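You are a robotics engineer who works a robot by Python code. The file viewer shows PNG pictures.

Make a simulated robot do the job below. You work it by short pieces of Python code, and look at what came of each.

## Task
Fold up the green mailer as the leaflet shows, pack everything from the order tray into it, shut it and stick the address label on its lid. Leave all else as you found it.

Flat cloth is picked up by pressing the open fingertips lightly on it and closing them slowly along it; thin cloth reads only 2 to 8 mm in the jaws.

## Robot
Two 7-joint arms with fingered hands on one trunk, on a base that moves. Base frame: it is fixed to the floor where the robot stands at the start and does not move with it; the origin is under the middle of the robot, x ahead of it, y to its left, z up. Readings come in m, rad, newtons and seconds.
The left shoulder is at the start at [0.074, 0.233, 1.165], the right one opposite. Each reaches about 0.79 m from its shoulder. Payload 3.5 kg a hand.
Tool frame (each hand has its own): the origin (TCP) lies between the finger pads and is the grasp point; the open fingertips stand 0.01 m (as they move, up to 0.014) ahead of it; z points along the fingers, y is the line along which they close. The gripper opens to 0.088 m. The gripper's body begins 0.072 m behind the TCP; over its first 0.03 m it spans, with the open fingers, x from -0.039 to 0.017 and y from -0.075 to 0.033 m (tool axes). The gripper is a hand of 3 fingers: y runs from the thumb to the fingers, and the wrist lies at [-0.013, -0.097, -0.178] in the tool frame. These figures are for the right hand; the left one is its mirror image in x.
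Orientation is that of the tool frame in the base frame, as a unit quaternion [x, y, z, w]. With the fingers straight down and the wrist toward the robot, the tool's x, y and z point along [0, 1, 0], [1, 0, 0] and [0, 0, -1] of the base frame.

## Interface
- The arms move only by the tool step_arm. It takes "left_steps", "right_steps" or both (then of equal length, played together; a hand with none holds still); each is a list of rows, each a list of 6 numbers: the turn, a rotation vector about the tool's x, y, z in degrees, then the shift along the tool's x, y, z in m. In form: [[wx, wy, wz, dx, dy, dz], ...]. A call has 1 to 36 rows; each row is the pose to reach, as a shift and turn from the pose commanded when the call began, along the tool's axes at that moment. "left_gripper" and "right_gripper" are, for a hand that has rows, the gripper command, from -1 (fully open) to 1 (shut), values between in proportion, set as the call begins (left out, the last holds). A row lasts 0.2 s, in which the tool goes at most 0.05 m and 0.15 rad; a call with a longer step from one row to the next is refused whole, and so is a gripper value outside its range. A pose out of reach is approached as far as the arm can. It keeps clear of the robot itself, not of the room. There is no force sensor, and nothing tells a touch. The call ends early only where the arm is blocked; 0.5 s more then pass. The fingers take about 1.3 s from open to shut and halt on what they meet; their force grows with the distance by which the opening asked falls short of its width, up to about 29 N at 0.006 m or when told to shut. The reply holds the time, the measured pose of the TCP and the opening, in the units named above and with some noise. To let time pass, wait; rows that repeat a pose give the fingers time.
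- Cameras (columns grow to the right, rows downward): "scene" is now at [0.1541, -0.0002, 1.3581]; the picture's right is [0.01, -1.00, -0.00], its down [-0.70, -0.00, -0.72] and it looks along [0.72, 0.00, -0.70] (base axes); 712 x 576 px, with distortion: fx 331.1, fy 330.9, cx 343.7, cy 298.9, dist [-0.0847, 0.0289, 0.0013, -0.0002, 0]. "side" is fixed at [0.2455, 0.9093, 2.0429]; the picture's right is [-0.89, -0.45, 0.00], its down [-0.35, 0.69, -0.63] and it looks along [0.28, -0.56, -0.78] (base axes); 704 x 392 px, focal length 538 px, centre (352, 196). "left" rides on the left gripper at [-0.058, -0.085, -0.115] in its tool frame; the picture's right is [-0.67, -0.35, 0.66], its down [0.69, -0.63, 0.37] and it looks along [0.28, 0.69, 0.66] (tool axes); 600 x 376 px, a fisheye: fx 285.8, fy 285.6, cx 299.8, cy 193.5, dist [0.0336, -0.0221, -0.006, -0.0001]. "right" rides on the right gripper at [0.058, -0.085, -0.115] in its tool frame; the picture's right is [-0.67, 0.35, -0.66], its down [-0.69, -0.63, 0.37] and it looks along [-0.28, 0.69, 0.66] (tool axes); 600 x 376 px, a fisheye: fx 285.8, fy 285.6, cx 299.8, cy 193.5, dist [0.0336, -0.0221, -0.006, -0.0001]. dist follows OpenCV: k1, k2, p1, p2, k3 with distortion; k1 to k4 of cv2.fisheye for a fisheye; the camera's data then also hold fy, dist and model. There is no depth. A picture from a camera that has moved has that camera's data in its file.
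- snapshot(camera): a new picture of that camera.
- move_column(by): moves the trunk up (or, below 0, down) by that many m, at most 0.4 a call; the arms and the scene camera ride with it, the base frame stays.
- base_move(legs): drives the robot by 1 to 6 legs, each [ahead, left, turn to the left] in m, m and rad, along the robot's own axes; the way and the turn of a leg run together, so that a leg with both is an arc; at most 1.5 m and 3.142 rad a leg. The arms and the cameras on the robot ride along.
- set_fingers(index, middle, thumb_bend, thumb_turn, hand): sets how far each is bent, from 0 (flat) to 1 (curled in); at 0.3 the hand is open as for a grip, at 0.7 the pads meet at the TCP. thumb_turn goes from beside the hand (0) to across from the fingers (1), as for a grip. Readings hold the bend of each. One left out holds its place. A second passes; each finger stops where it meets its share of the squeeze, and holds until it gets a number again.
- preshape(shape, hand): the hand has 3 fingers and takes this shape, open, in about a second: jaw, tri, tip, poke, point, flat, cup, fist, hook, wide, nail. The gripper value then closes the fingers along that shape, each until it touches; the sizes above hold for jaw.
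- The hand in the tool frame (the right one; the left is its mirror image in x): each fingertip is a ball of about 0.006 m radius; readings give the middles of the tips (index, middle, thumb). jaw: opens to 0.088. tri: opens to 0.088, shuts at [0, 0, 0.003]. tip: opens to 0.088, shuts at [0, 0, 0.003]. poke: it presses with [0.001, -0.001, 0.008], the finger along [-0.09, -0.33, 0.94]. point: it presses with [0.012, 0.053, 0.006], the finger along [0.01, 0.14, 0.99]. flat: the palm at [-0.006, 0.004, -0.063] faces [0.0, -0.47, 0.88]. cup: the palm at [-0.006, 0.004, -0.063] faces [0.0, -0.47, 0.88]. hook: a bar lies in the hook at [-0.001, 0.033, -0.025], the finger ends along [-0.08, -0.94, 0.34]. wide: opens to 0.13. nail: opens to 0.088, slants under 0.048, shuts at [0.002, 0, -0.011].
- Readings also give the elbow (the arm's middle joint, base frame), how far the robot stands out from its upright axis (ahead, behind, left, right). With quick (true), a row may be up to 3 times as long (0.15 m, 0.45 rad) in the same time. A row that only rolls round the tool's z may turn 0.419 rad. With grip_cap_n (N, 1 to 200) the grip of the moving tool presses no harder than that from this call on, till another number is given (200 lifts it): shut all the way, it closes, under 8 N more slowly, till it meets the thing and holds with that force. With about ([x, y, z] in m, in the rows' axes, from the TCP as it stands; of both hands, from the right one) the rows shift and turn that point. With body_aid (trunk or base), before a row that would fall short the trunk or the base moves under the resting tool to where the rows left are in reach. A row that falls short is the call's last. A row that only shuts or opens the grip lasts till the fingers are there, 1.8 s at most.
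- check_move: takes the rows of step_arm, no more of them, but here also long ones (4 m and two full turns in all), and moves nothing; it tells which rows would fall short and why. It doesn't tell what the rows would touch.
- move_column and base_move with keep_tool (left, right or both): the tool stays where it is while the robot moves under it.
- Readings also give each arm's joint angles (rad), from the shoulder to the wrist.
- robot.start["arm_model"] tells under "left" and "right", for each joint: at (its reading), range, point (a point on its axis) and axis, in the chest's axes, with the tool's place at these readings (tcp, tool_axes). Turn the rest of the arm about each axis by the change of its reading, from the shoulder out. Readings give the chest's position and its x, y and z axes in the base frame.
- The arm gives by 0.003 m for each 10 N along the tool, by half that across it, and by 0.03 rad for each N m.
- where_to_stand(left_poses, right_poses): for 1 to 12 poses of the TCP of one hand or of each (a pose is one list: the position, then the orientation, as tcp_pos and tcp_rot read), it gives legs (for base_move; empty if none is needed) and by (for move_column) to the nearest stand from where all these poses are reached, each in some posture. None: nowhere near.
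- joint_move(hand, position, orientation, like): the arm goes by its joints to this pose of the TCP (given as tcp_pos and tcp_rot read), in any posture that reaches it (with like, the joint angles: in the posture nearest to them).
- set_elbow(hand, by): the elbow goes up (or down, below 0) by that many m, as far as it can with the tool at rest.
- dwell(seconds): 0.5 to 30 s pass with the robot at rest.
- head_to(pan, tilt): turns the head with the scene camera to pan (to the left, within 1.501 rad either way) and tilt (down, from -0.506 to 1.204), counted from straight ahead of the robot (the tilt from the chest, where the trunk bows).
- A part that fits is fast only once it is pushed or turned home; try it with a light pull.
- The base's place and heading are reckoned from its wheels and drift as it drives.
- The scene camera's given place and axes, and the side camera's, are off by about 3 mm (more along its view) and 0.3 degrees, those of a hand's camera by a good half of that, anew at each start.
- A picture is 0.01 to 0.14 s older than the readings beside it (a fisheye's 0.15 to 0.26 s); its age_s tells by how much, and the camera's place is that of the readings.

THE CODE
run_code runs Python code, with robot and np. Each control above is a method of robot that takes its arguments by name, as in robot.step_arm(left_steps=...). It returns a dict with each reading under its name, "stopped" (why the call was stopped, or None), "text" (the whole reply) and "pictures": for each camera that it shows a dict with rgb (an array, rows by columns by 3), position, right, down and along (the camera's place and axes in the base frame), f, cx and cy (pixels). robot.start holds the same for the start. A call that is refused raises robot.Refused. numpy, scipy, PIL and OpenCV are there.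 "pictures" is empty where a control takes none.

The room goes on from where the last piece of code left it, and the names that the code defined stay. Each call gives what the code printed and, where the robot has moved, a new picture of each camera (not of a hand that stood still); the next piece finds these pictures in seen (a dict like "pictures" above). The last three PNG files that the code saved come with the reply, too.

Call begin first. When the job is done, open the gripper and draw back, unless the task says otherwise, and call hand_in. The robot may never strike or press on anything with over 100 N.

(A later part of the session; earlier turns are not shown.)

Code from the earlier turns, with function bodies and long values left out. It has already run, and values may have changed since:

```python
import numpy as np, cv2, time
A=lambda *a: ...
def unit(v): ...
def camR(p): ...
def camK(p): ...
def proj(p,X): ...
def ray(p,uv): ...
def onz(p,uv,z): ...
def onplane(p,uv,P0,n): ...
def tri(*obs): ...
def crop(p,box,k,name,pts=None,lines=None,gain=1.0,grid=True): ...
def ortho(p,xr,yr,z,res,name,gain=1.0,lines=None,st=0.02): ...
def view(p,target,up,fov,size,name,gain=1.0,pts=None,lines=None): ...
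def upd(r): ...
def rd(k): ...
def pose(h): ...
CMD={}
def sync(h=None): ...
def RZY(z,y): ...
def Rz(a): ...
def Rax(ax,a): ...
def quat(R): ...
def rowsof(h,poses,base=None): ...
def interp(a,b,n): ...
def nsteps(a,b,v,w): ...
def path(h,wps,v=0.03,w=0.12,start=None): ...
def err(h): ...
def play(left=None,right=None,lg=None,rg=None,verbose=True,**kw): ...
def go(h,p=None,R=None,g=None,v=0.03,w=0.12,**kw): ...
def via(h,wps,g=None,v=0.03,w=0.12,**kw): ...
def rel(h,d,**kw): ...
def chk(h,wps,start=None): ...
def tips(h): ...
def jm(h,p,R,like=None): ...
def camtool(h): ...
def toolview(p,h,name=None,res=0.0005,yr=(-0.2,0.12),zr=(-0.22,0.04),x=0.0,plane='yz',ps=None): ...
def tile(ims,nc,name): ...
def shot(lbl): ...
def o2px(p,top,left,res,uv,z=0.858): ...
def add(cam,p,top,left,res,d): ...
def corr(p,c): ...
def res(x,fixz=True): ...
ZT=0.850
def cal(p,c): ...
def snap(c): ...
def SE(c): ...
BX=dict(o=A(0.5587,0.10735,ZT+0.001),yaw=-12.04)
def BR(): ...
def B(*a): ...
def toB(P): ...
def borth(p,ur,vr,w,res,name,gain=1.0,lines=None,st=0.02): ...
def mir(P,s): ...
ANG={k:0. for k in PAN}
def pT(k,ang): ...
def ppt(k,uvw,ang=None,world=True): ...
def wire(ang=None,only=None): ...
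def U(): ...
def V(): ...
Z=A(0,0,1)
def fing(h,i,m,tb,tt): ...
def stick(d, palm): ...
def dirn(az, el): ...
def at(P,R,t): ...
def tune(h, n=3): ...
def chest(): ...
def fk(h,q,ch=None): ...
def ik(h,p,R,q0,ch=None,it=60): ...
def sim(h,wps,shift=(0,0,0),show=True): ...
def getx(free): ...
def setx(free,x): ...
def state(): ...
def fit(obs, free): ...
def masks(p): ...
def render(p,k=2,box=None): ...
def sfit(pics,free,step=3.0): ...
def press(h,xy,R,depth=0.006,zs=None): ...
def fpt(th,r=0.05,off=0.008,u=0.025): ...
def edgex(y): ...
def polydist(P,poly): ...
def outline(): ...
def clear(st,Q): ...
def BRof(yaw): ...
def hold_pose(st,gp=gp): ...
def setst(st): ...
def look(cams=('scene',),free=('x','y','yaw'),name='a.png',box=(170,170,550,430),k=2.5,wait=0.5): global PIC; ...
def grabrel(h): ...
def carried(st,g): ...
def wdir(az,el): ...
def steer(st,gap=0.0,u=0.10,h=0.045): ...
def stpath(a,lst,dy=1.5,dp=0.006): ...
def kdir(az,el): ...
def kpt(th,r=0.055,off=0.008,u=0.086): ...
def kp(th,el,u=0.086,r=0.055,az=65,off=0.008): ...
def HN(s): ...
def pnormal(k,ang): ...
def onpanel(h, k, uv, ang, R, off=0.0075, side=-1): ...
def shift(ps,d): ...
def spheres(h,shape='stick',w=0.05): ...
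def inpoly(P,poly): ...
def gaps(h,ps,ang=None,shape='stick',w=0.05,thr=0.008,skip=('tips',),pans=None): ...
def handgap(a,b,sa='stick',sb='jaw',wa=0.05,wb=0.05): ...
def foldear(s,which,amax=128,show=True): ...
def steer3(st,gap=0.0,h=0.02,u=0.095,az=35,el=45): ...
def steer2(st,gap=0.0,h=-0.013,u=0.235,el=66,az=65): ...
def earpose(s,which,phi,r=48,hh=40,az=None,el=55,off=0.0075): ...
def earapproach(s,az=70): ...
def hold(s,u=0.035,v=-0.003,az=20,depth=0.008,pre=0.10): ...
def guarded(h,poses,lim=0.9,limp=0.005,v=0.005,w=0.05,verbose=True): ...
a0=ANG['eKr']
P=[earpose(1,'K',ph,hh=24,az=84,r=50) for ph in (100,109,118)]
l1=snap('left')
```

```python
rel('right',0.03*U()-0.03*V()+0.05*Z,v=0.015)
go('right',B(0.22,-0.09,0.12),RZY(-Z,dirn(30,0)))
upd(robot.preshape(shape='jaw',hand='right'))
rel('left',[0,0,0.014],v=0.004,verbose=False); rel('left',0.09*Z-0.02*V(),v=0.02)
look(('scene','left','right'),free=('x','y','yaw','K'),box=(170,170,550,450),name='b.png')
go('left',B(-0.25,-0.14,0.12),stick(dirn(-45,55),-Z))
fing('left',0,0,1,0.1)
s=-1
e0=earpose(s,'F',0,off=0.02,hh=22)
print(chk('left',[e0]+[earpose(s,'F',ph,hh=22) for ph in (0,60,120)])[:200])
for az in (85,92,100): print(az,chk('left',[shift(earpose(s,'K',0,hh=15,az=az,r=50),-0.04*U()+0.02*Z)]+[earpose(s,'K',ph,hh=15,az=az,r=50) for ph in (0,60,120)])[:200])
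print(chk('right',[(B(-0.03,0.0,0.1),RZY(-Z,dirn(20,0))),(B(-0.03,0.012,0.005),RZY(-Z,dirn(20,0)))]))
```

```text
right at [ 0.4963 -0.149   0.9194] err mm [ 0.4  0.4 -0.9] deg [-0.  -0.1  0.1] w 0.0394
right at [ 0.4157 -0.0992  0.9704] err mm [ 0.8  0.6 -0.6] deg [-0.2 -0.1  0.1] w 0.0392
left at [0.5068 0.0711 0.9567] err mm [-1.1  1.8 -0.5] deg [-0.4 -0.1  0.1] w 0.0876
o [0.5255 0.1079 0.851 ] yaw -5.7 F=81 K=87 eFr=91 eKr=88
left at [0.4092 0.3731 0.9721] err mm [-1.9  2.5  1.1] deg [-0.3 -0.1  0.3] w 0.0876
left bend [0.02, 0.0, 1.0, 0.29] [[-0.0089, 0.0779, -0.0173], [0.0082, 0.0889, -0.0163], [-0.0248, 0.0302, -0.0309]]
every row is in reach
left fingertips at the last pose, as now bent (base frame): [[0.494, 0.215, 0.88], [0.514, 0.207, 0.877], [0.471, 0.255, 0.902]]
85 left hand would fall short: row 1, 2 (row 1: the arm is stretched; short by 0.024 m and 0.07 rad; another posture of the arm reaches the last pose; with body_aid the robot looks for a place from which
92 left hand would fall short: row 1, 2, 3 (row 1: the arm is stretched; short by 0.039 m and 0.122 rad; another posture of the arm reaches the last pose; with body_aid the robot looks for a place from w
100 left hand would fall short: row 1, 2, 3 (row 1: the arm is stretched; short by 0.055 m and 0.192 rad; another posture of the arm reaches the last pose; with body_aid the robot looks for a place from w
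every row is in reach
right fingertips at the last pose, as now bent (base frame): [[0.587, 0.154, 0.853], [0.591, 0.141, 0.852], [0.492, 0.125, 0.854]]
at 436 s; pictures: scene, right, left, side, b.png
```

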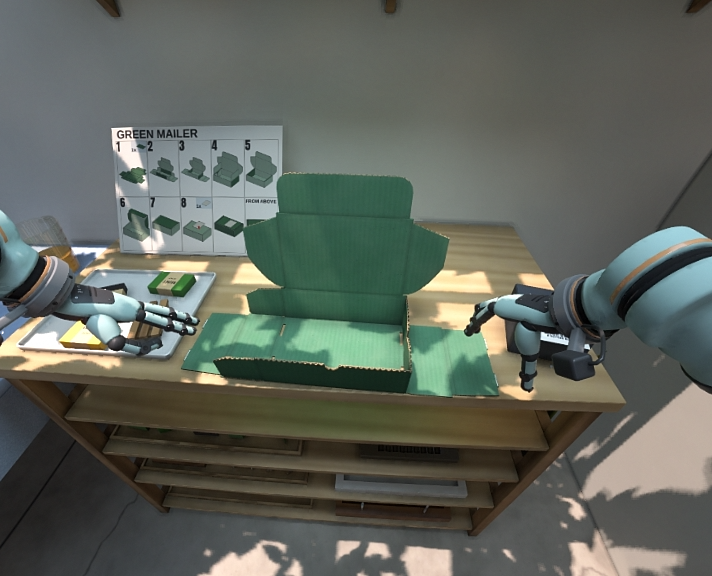

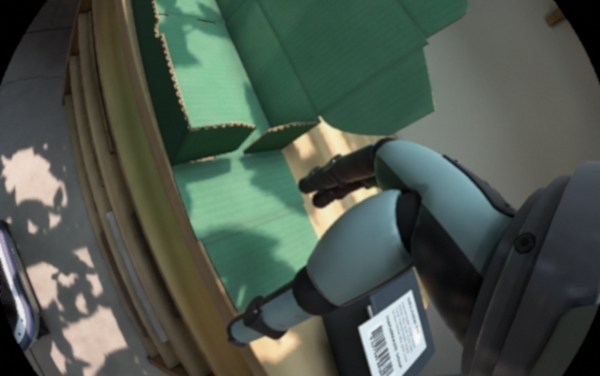

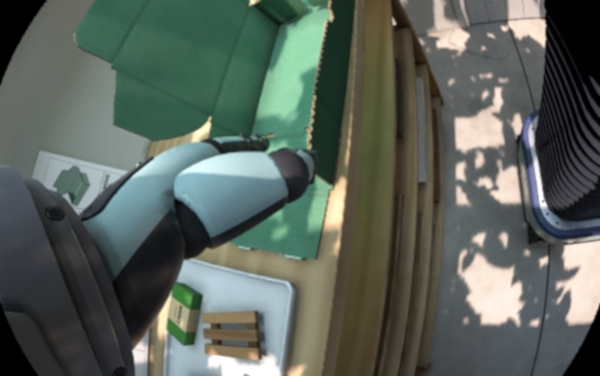

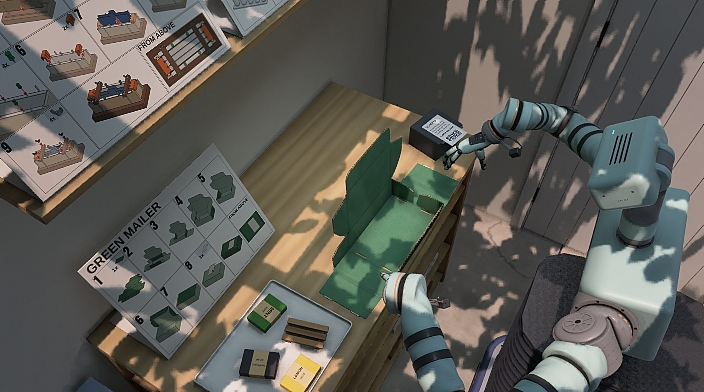

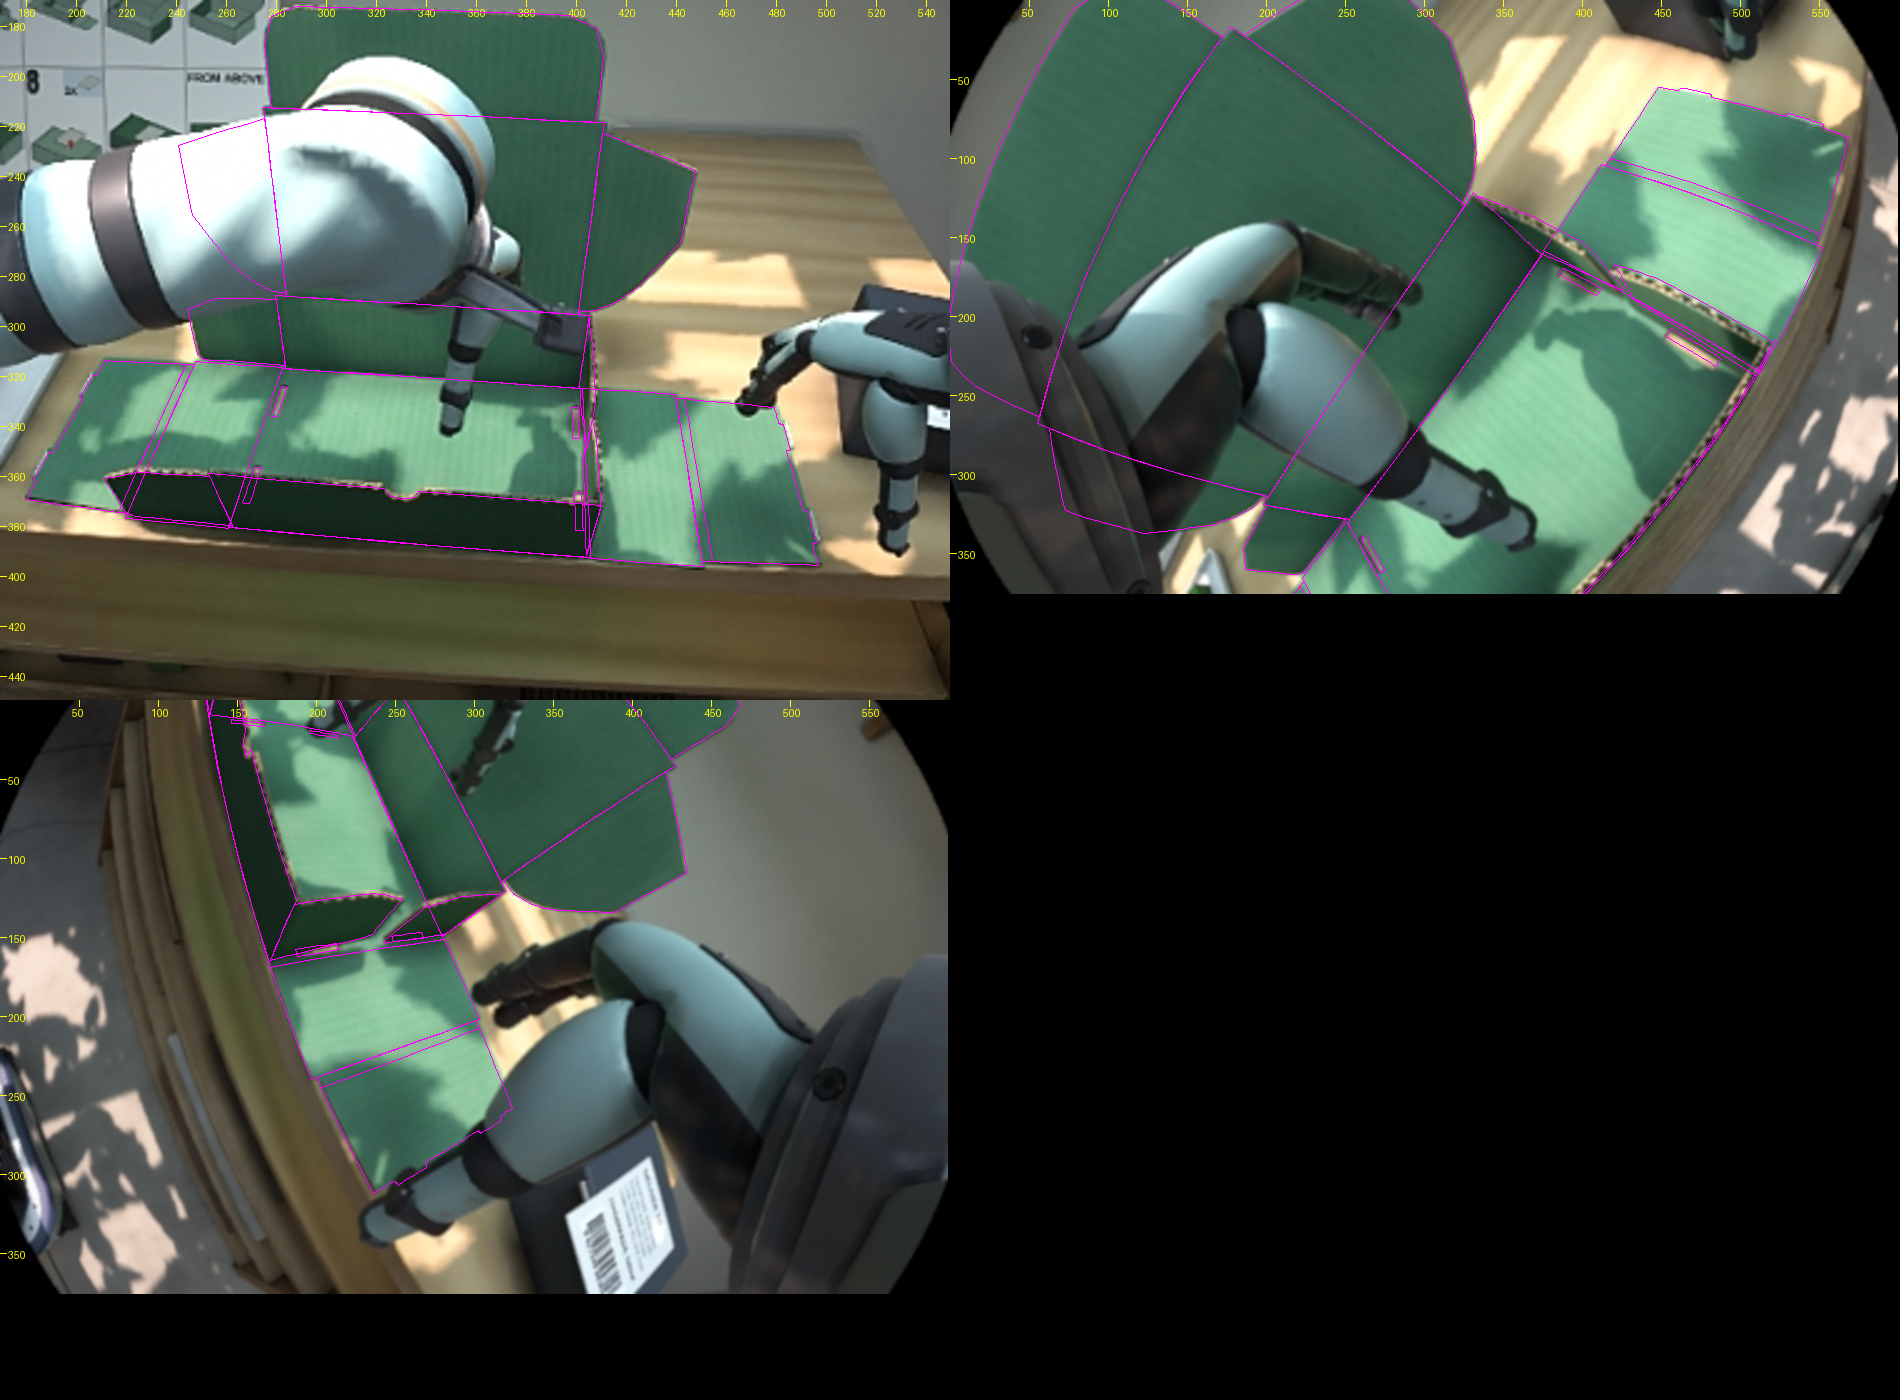

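```python
go('left',B(-0.27,-0.09,0.13),stick(dirn(-70,55),-Z))
r=upd(robot.base_move(legs=[[0.06,0,0]],keep_tool='both')); print(r['robot x, y, heading'])
upd(robot.dwell(seconds=0.5)); sync(); print(rd('left_fingertips'))
look(('scene','left','right'),free=('x','y','yaw'),box=(170,170,550,450),name='b.png',wait=0)
hold(-1,u=0.03,v=0.004,az=20,depth=0.007); print(tips('right')[:,2]-ZT, toB(tips('right')))
s=-1
e0=earpose(s,'F',0,off=0.022,hh=25,az=68)
WA=[shift(e0,-0.03*U()-0.01*V()+0.06*Z),e0]
for ps in path('left',WA,0.03,0.2): print(gaps('left',ps,thr=0.012),end=' ')
P=[earpose(s,'F',ph,hh=25,az=68+ph*0.06,r=50) for ph in list(range(0,121,12))+[123]]
print(chk('left',WA+P[::3]),gaps('left',P[0]),gaps('left',P[-1],{'eFl':128}))
```

```text
left at [0.4626 0.3859 0.9794] err mm [-0.3  0.4 -1.6] deg [-0.2  0.2 -0.2] w 0.0401
[0.0054, 0.0984, -0.005]
[[-0.0097, 0.0801, -0.0214], [0.0082, 0.0889, -0.0163], [-0.033, 0.0351, -0.0425]]
o [0.5258 0.1069 0.851 ] yaw -6.1 F=81 K=87 eFr=91 eKr=88
right at [0.5314 0.1354 0.86  ] err mm [-1.5 -0.9  5.8] deg [ 0.1 -0.7 -0.3] w 0.0807
[0.0096 0.0081 0.0081] [[-0.0501  0.0466  0.0086]
 [-0.0384  0.0529  0.0071]
 [-0.012  -0.0449  0.0071]]
[] [] [] [] [] [] every row is in reach
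left fingertips at the last pose, as now bent (base frame): [[0.499, 0.218, 0.888], [0.519, 0.213, 0.882], [0.471, 0.254, 0.916]] ['middle/eFl 2'] []
at 450 s; pictures: scene, right, left, side, b.png
```

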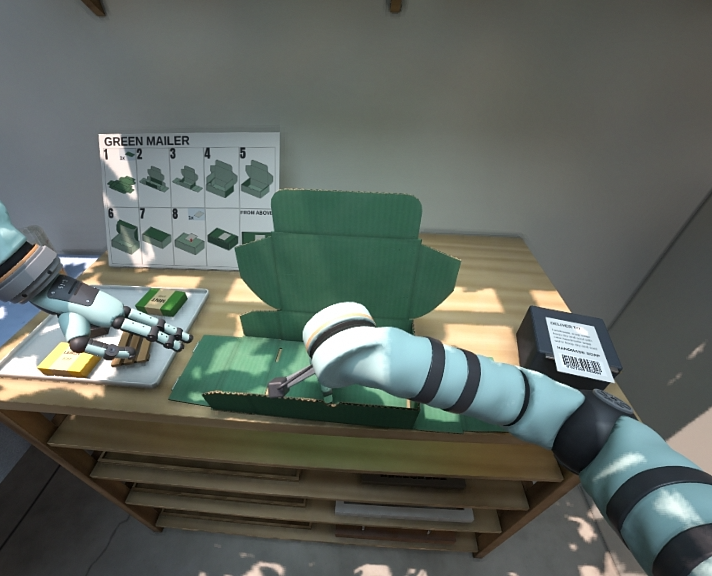

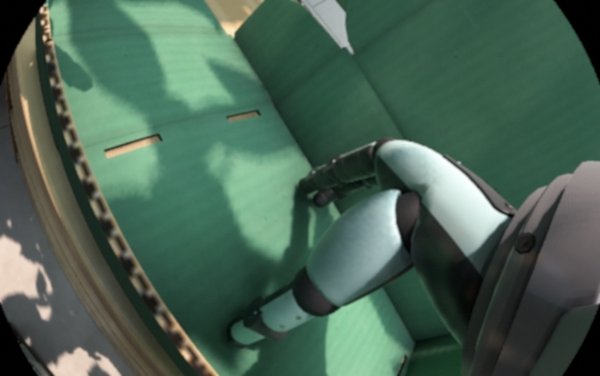

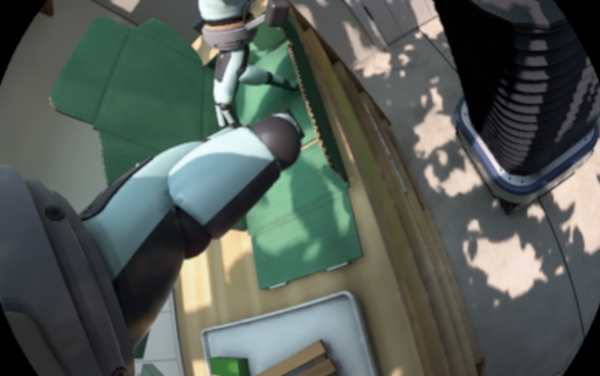

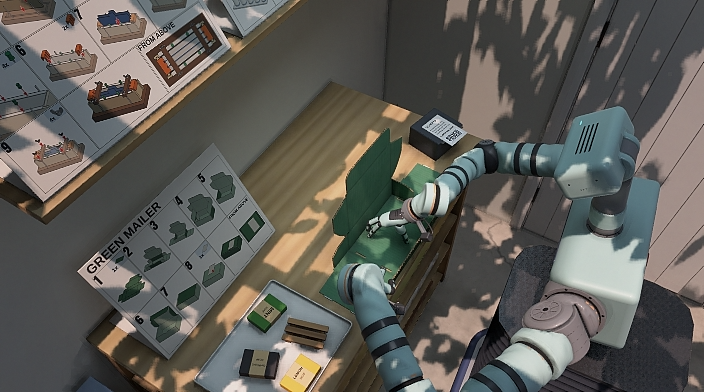

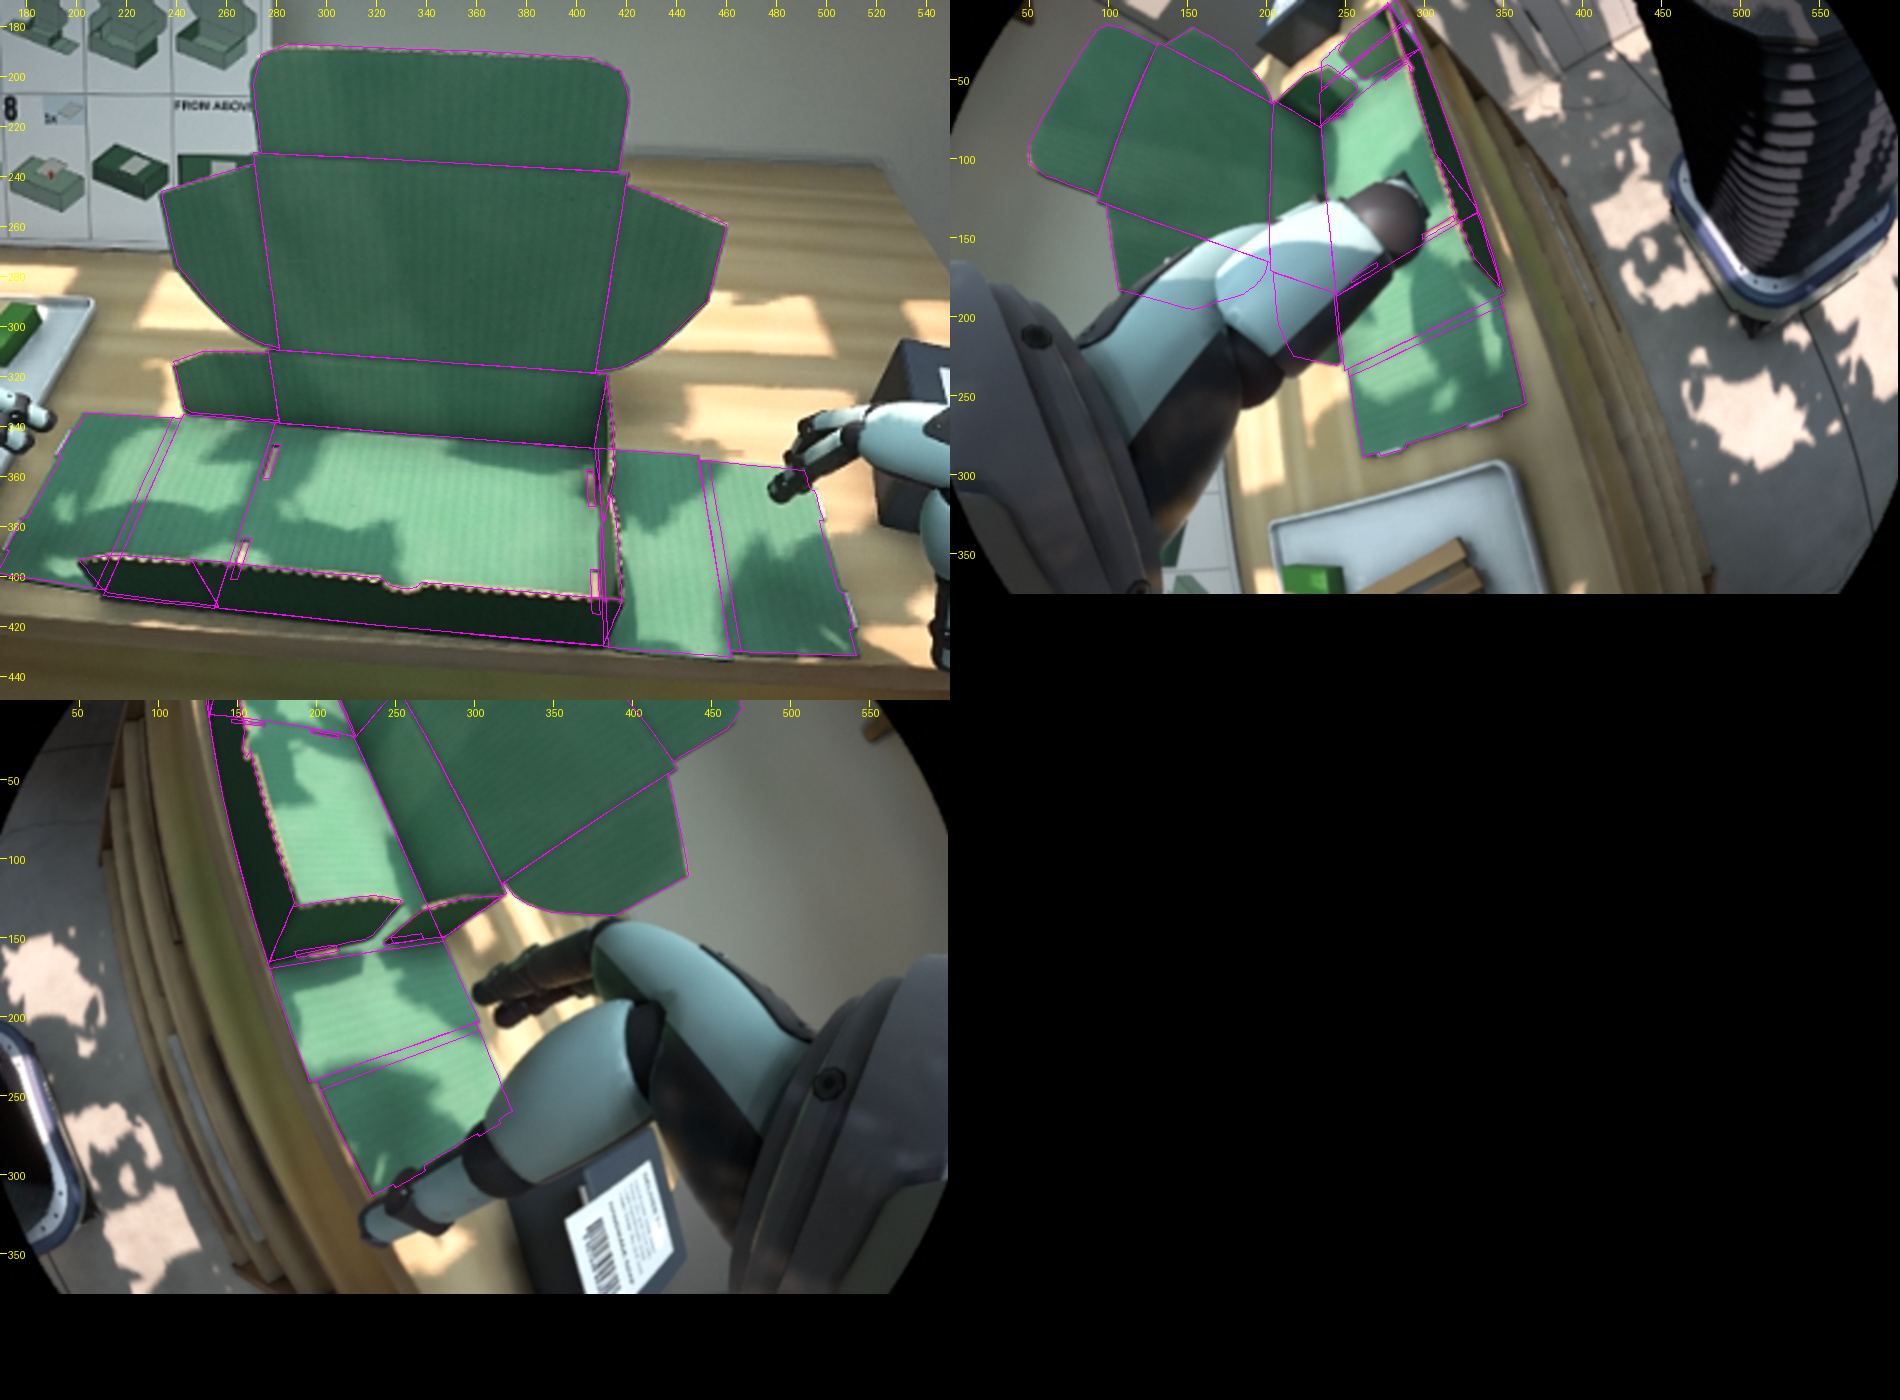

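```python
via('left',WA,v=0.02); tune('left',2)
ok=guarded('left',P,lim=1.1,limp=0.006)
r1=snap('right')
if ok: via('left',[earpose(s,'F',ph,hh=25,az=72,r=50) for ph in (105,85,65)],v=0.008)
ANG['eFl']=88
look(('scene','right'),free=None,box=(170,170,550,450),wait=1)
crop(r1,(0,0,400,300),2.5,'b.png',lines=wire({'eFl':128}));
```

```text
left at [0.4102 0.3622 0.8653] err mm [-0.6  0.7 -1.7] deg [-0.1 -0.2 -0. ] w 0.0399
tune left [-0.3  1.2  0.5] [-0.25 -0.25 -0.02]
0 [-0.6 -0.3 -0.8] [0.1 0.3 0. ] | 1 [ 1.  -1.  -1.4] [0.3 0.3 0.2] | 2 [ 0.5 -1.1 -2. ] [0.  0.3 0.2] | 3 [ 0.6 -0.5  0.3] [ 0.5  0.4 -0.1] | 4 [ 1.9 -0.4 -0.5] [ 0.4  0.  -0. ] | 5 [ 0.4 -1.2 -0.2] [0.4 0.  0.2] | 6 [ 1.6 -1.8  0. ] [ 0. -0.  0.] | 7 [ 0.  -1.2  0.1] [0.1 0.  0.2] | 8 [-0.2  0.5  0.8] [ 0.2  0.2 -0. ] | 9 [ 2.1 -0.7 -0.5] [-0.1  0.1  0.2] | 10 [ 0.  -1.7 -0.6] [0.1 0.1 0.1] | 11 [ 1.6 -0.6 -0.8] [-0.   0.2  0.3] | 
left at [0.4868 0.3395 0.8763] err mm [ 1.3 -0.3 -1.9] deg [ 0.4  0.1 -0.2] w 0.0404
at 472 s; pictures: scene, right, left, side, a.png, b.png
```

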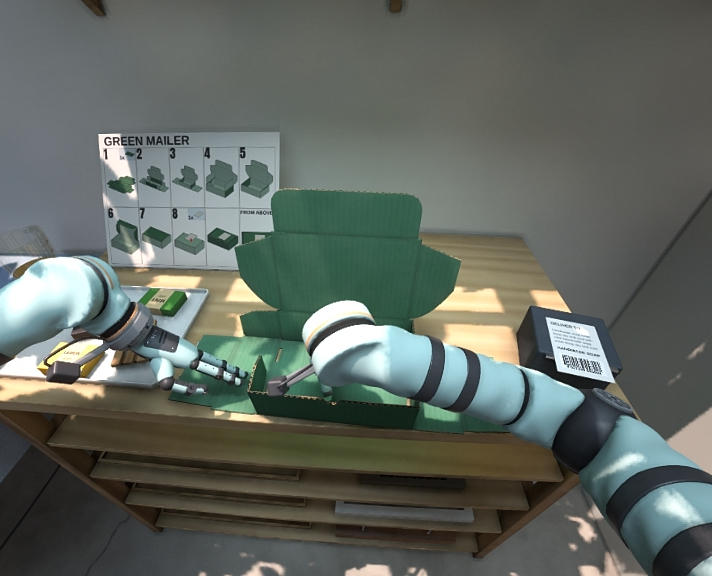

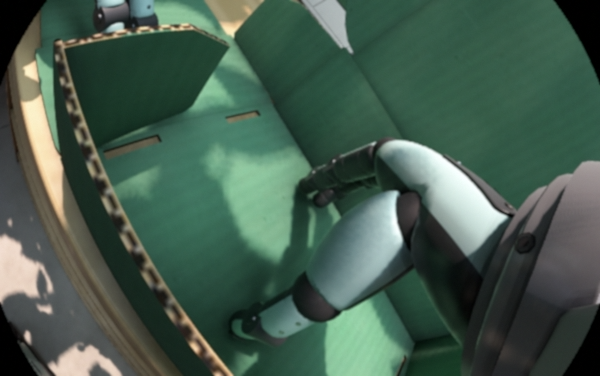

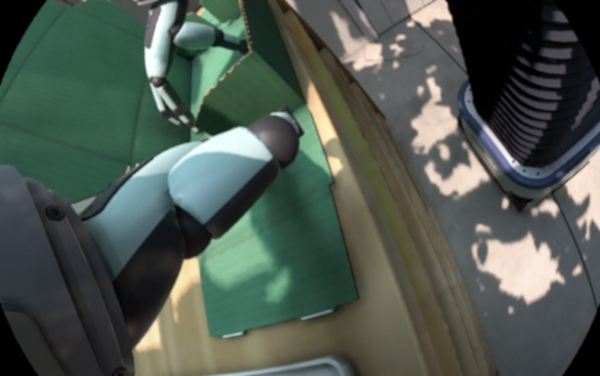

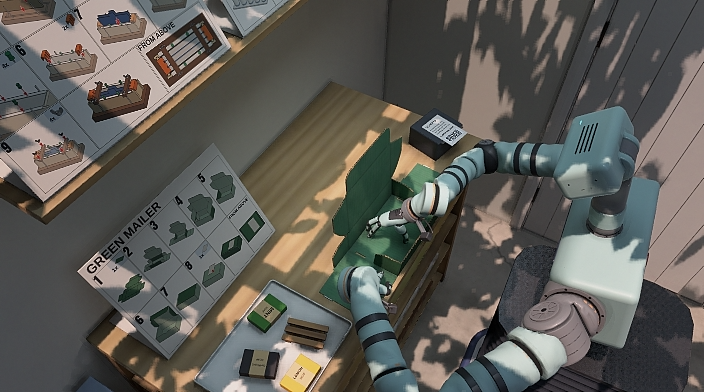

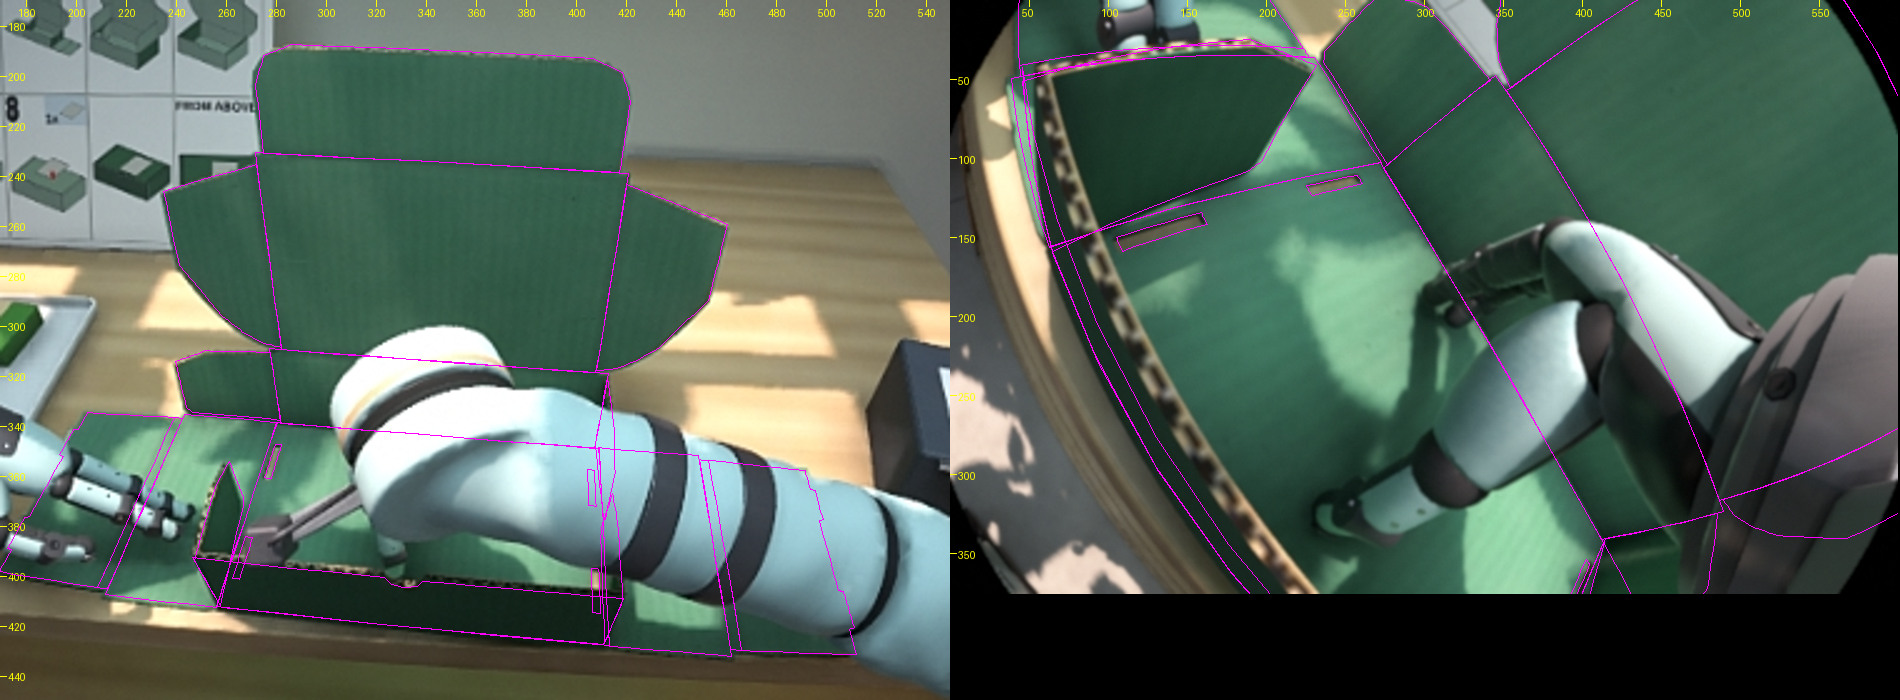

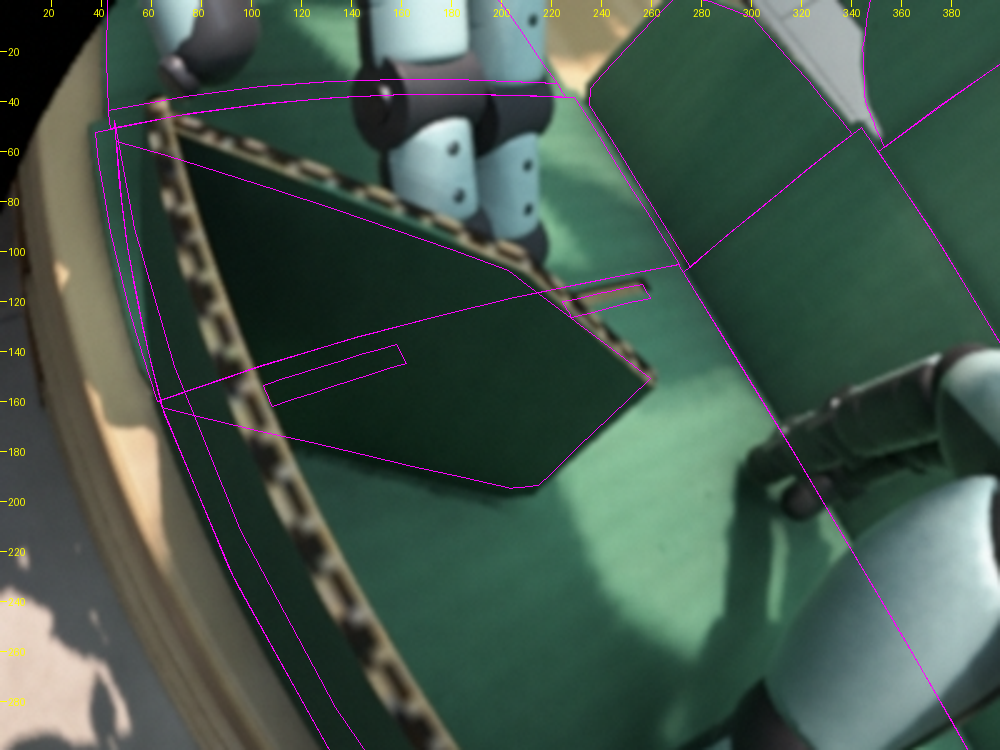

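```python
ANG['F']=86; ANG['eFl']=86
rel('right',[0,0,0.016],v=0.005,verbose=False)
hold(-1,u=0.03,v=0.012,az=20,depth=0.007,pre=None)
print(gaps('right',pose('right'),shape='jaw',w=0.088,thr=0.012))
e0=earpose(s,'K',0,off=0.018,hh=17,az=92,r=50)
WA=[shift(CMD['left'],-0.05*U()+0.03*Z),shift(e0,-0.05*U()-0.03*V()+0.04*Z),shift(e0,-0.04*U()+0.012*Z),e0]
for ps in path('left',WA,0.03,0.2): print(gaps('left',ps,thr=0.012),end=' ')
P=[earpose(s,'K',ph,hh=15+ph*0.08,az=92-ph*0.07,r=50) for ph in list(range(0,118,9))]
t=chk('left',WA+P[::3]); print(t,gaps('left',P[0]),gaps('left',P[-1],{'eKl':125}),handgap(CMD['right'],P[-1],'jaw','stick',wa=0.088))
if t.startswith('every'):
    via('left',WA,v=0.015)
    ok=guarded('left',P[:5],lim=1.1,limp=0.006)
    ANG['eKl']=36
    look(('scene','right'),free=('K',),box=(170,170,550,450))
```

```text
right at [0.5389 0.1349 0.8604] err mm [-2.  -0.6  6.2] deg [ 0.1 -0.7 -0.1] w 0.0801
['fing/base 11', 'fing/K 1']
[] [] [] [] [] [] [] [] [] [] ['index/eKl 11'] every row is in reach
left fingertips at the last pose, as now bent (base frame): [[0.553, 0.216, 0.881], [0.572, 0.208, 0.874], [0.531, 0.257, 0.909]] ['index/eKl 0'] [] fing/tips 40
left at [0.6633 0.3829 0.8762] err mm [ 5.2 39.8 13.6] deg [0.1 0.3 0. ] w 0.0401
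0 [ 3.6 39.1 13. ] [0.4 0.2 0.2] | GUARD at 0
o [0.5258 0.1069 0.851 ] yaw -6.1 F=86 K=87 eFr=91 eKr=88 eFl=86 eKl=36
at 483 s; pictures: scene, right, left, side, a.png
```

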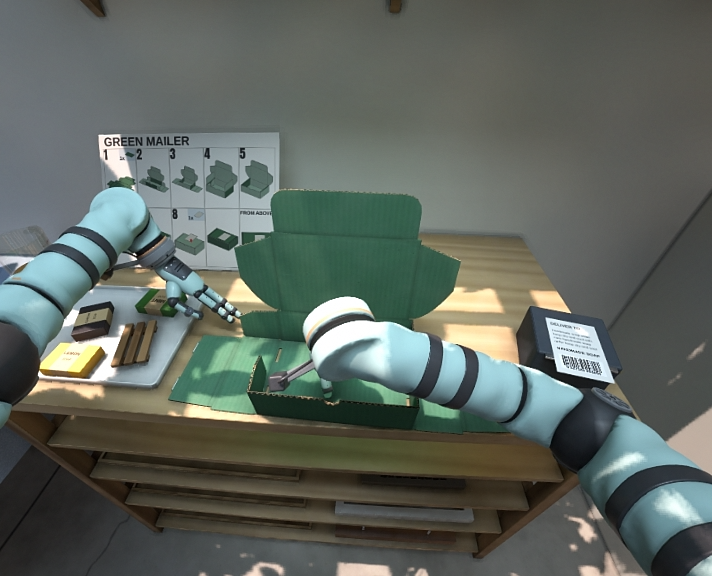

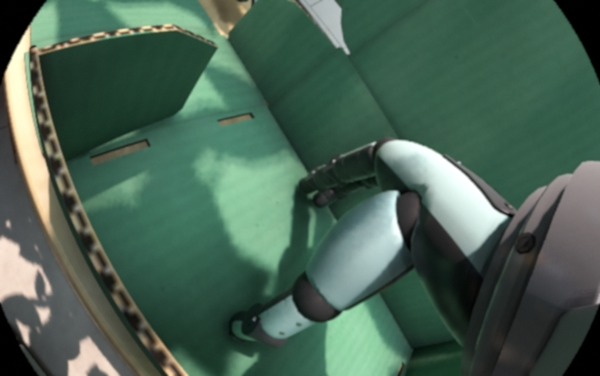

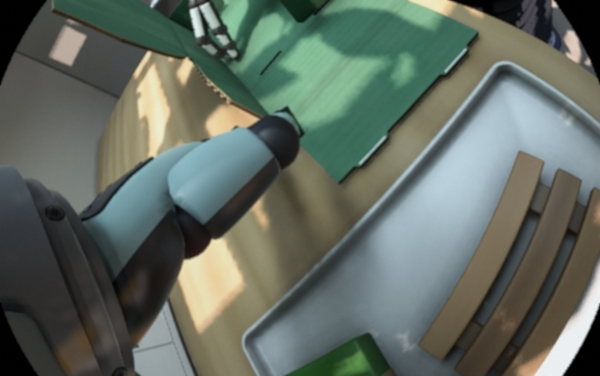

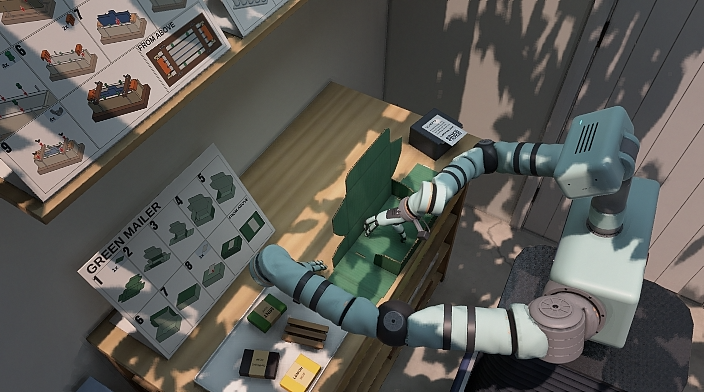

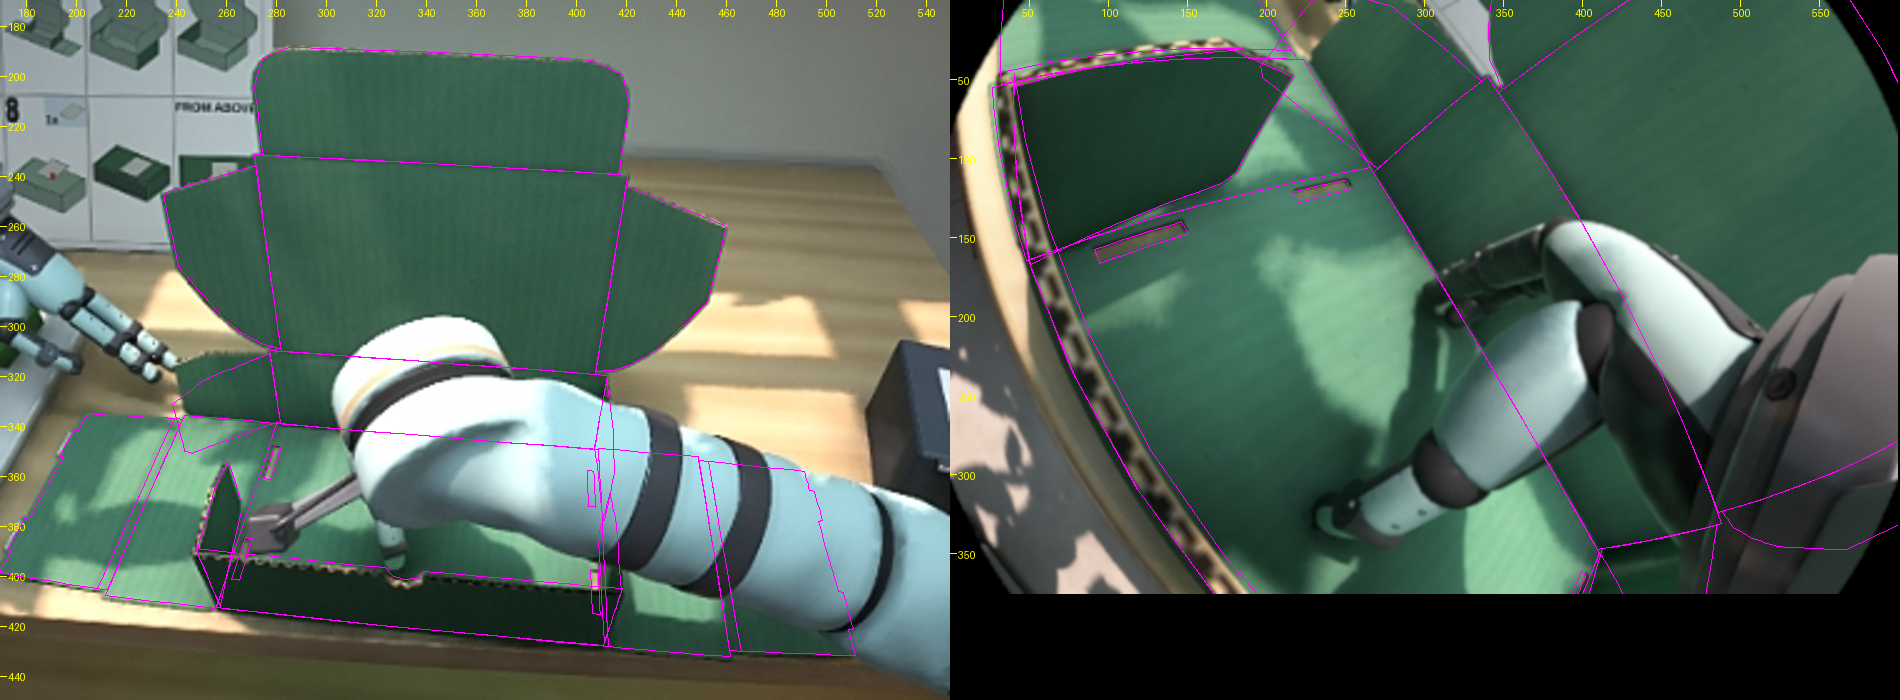

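```python
def play(left=None,right=None,lg=None,rg=None,verbose=True,**kw):
    T={k:list(v) for k,v in (('left',left),('right',right)) if v is not None}
    n=max(len(v) for v in T.values())
    for v in T.values(): v+= [v[-1]]*(n-len(v))
    i=0; ok=True
    while i<n:
        a=dict(kw)
        for h,v in T.items(): a[h+'_steps']=rowsof(h,v[i:i+36])
        if i==0:
            if lg is not None: a['left_gripper']=lg
            if rg is not None: a['right_gripper']=rg
        r=upd(robot.step_arm(**a))
        for h,v in T.items(): CMD[h]=(A(v[min(i+36,n)-1][0]),v[min(i+36,n)-1][1])
        extra=[l for l in r['text'].split('\n') if l.split(':')[0] not in r and l.strip()]
        if extra: print('NOTE',extra)
        if r.get('stopped') or any('short' in l for l in extra):
            ok=False
            for h in T: sync(h)
            break
        i+=36
    if verbose:
        for h in T:
            e=err(h); print(h,'at',pose(h)[0],'err mm',(e[0]*1000).round(1),'deg',e[1].round(1),'w',rd(h+'_grip_width'))
    return ok
sync('left'); ANG['eKl']=0; ANG['F']=83
print(rd('left_joint angles'),toB(tips('left')),rd('chest position'))
go('left',CMD['left'][0]-0.004*V())
e0=earpose(s,'K',0,off=0.014,hh=17,az=88,r=50)
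print(chk('left',[e0]))
```

```text
[1.464, 0.744, -0.796, 0.588, 2.339, -2.033, -0.906] [[-0.2055  0.0829  0.0298]
 [-0.198   0.1017  0.024 ]
 [-0.2484  0.0612  0.0593]] [0.0447, 0.1007, 1.091]
left at [0.6447 0.3843 0.875 ] err mm [-2.7  0.3  0.8] deg [ 0.1 -0.   0. ] w 0.0404
every row is in reach
left fingertips at the last pose, as now bent (base frame): [[0.63, 0.262, 0.871], [0.649, 0.253, 0.865], [0.61, 0.305, 0.899]]
at 487 s; pictures: scene, left, side
```

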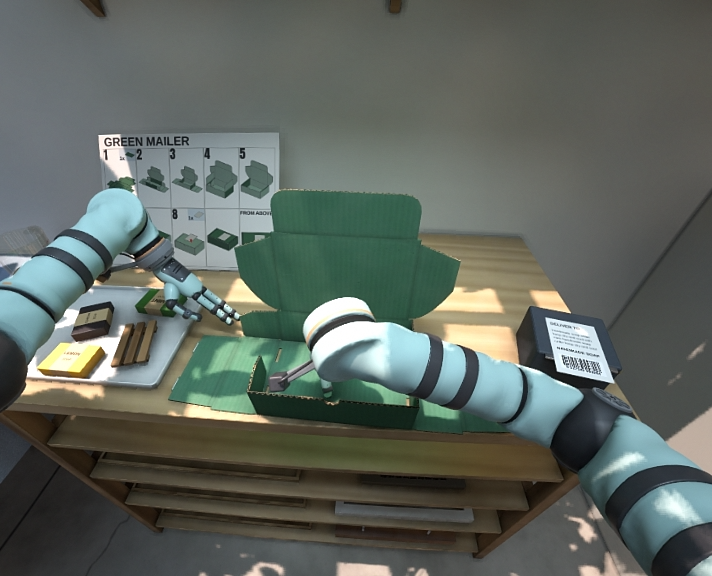

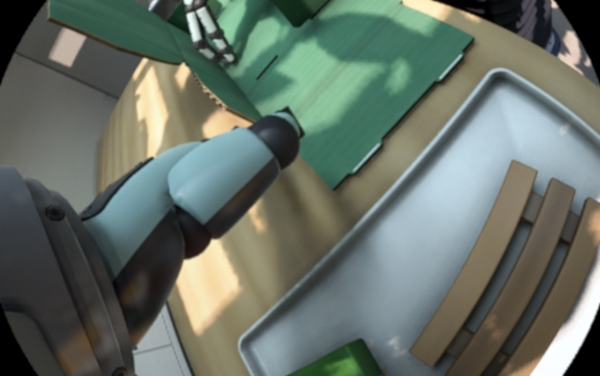

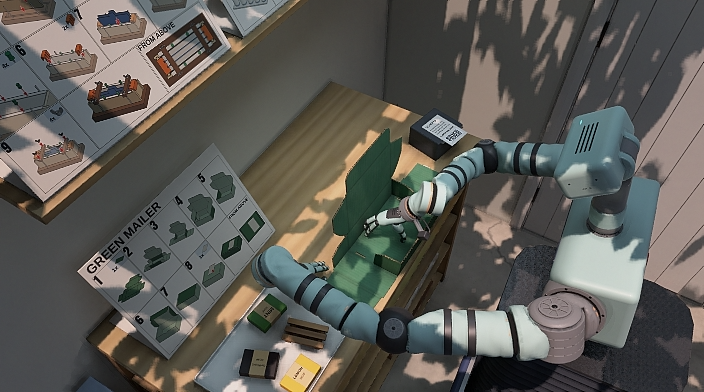

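```python
ok=via('left',[shift(e0,-0.036*U()+0.006*Z),e0],v=0.008)
print(toB(tips('left')))
P=[earpose(s,'K',ph,hh=15+ph*0.08,az=88-ph*0.04,r=50) for ph in list(range(0,118,9))]
if ok:
    ok=guarded('left',P[:5],lim=1.1,limp=0.006)
    ANG['eKl']=36
    look(('scene','right'),free=('K',),box=(170,170,550,450))
```

```text
left at [0.646  0.3454 0.8635] err mm [-2.4  1.2  0.6] deg [ 0.2 -0.3 -0.2] w 0.0404
[[-0.1663  0.0868  0.019 ]
 [-0.16    0.1061  0.0133]
 [-0.206   0.0624  0.0479]]
0 [-1.8  0.6  0.4] [ 0.2 -0.3 -0.2] | 1 [-1.5 -0.3  0.7] [ 0.1 -0.  -0.1] | 2 [-2.4  0.6  1.2] [ 0.2 -0.1  0.2] | 3 [-3.5 -0.2  0.4] [ 0.2 -0.2 -0. ] | 4 [-1.8  0.3  0.6] [ 0.2 -0.2 -0.1] | 
o [0.5258 0.1069 0.851 ] yaw -6.1 F=83 K=90 eFr=91 eKr=88 eFl=86 eKl=36
at 496 s; pictures: scene, left, side, a.png
```

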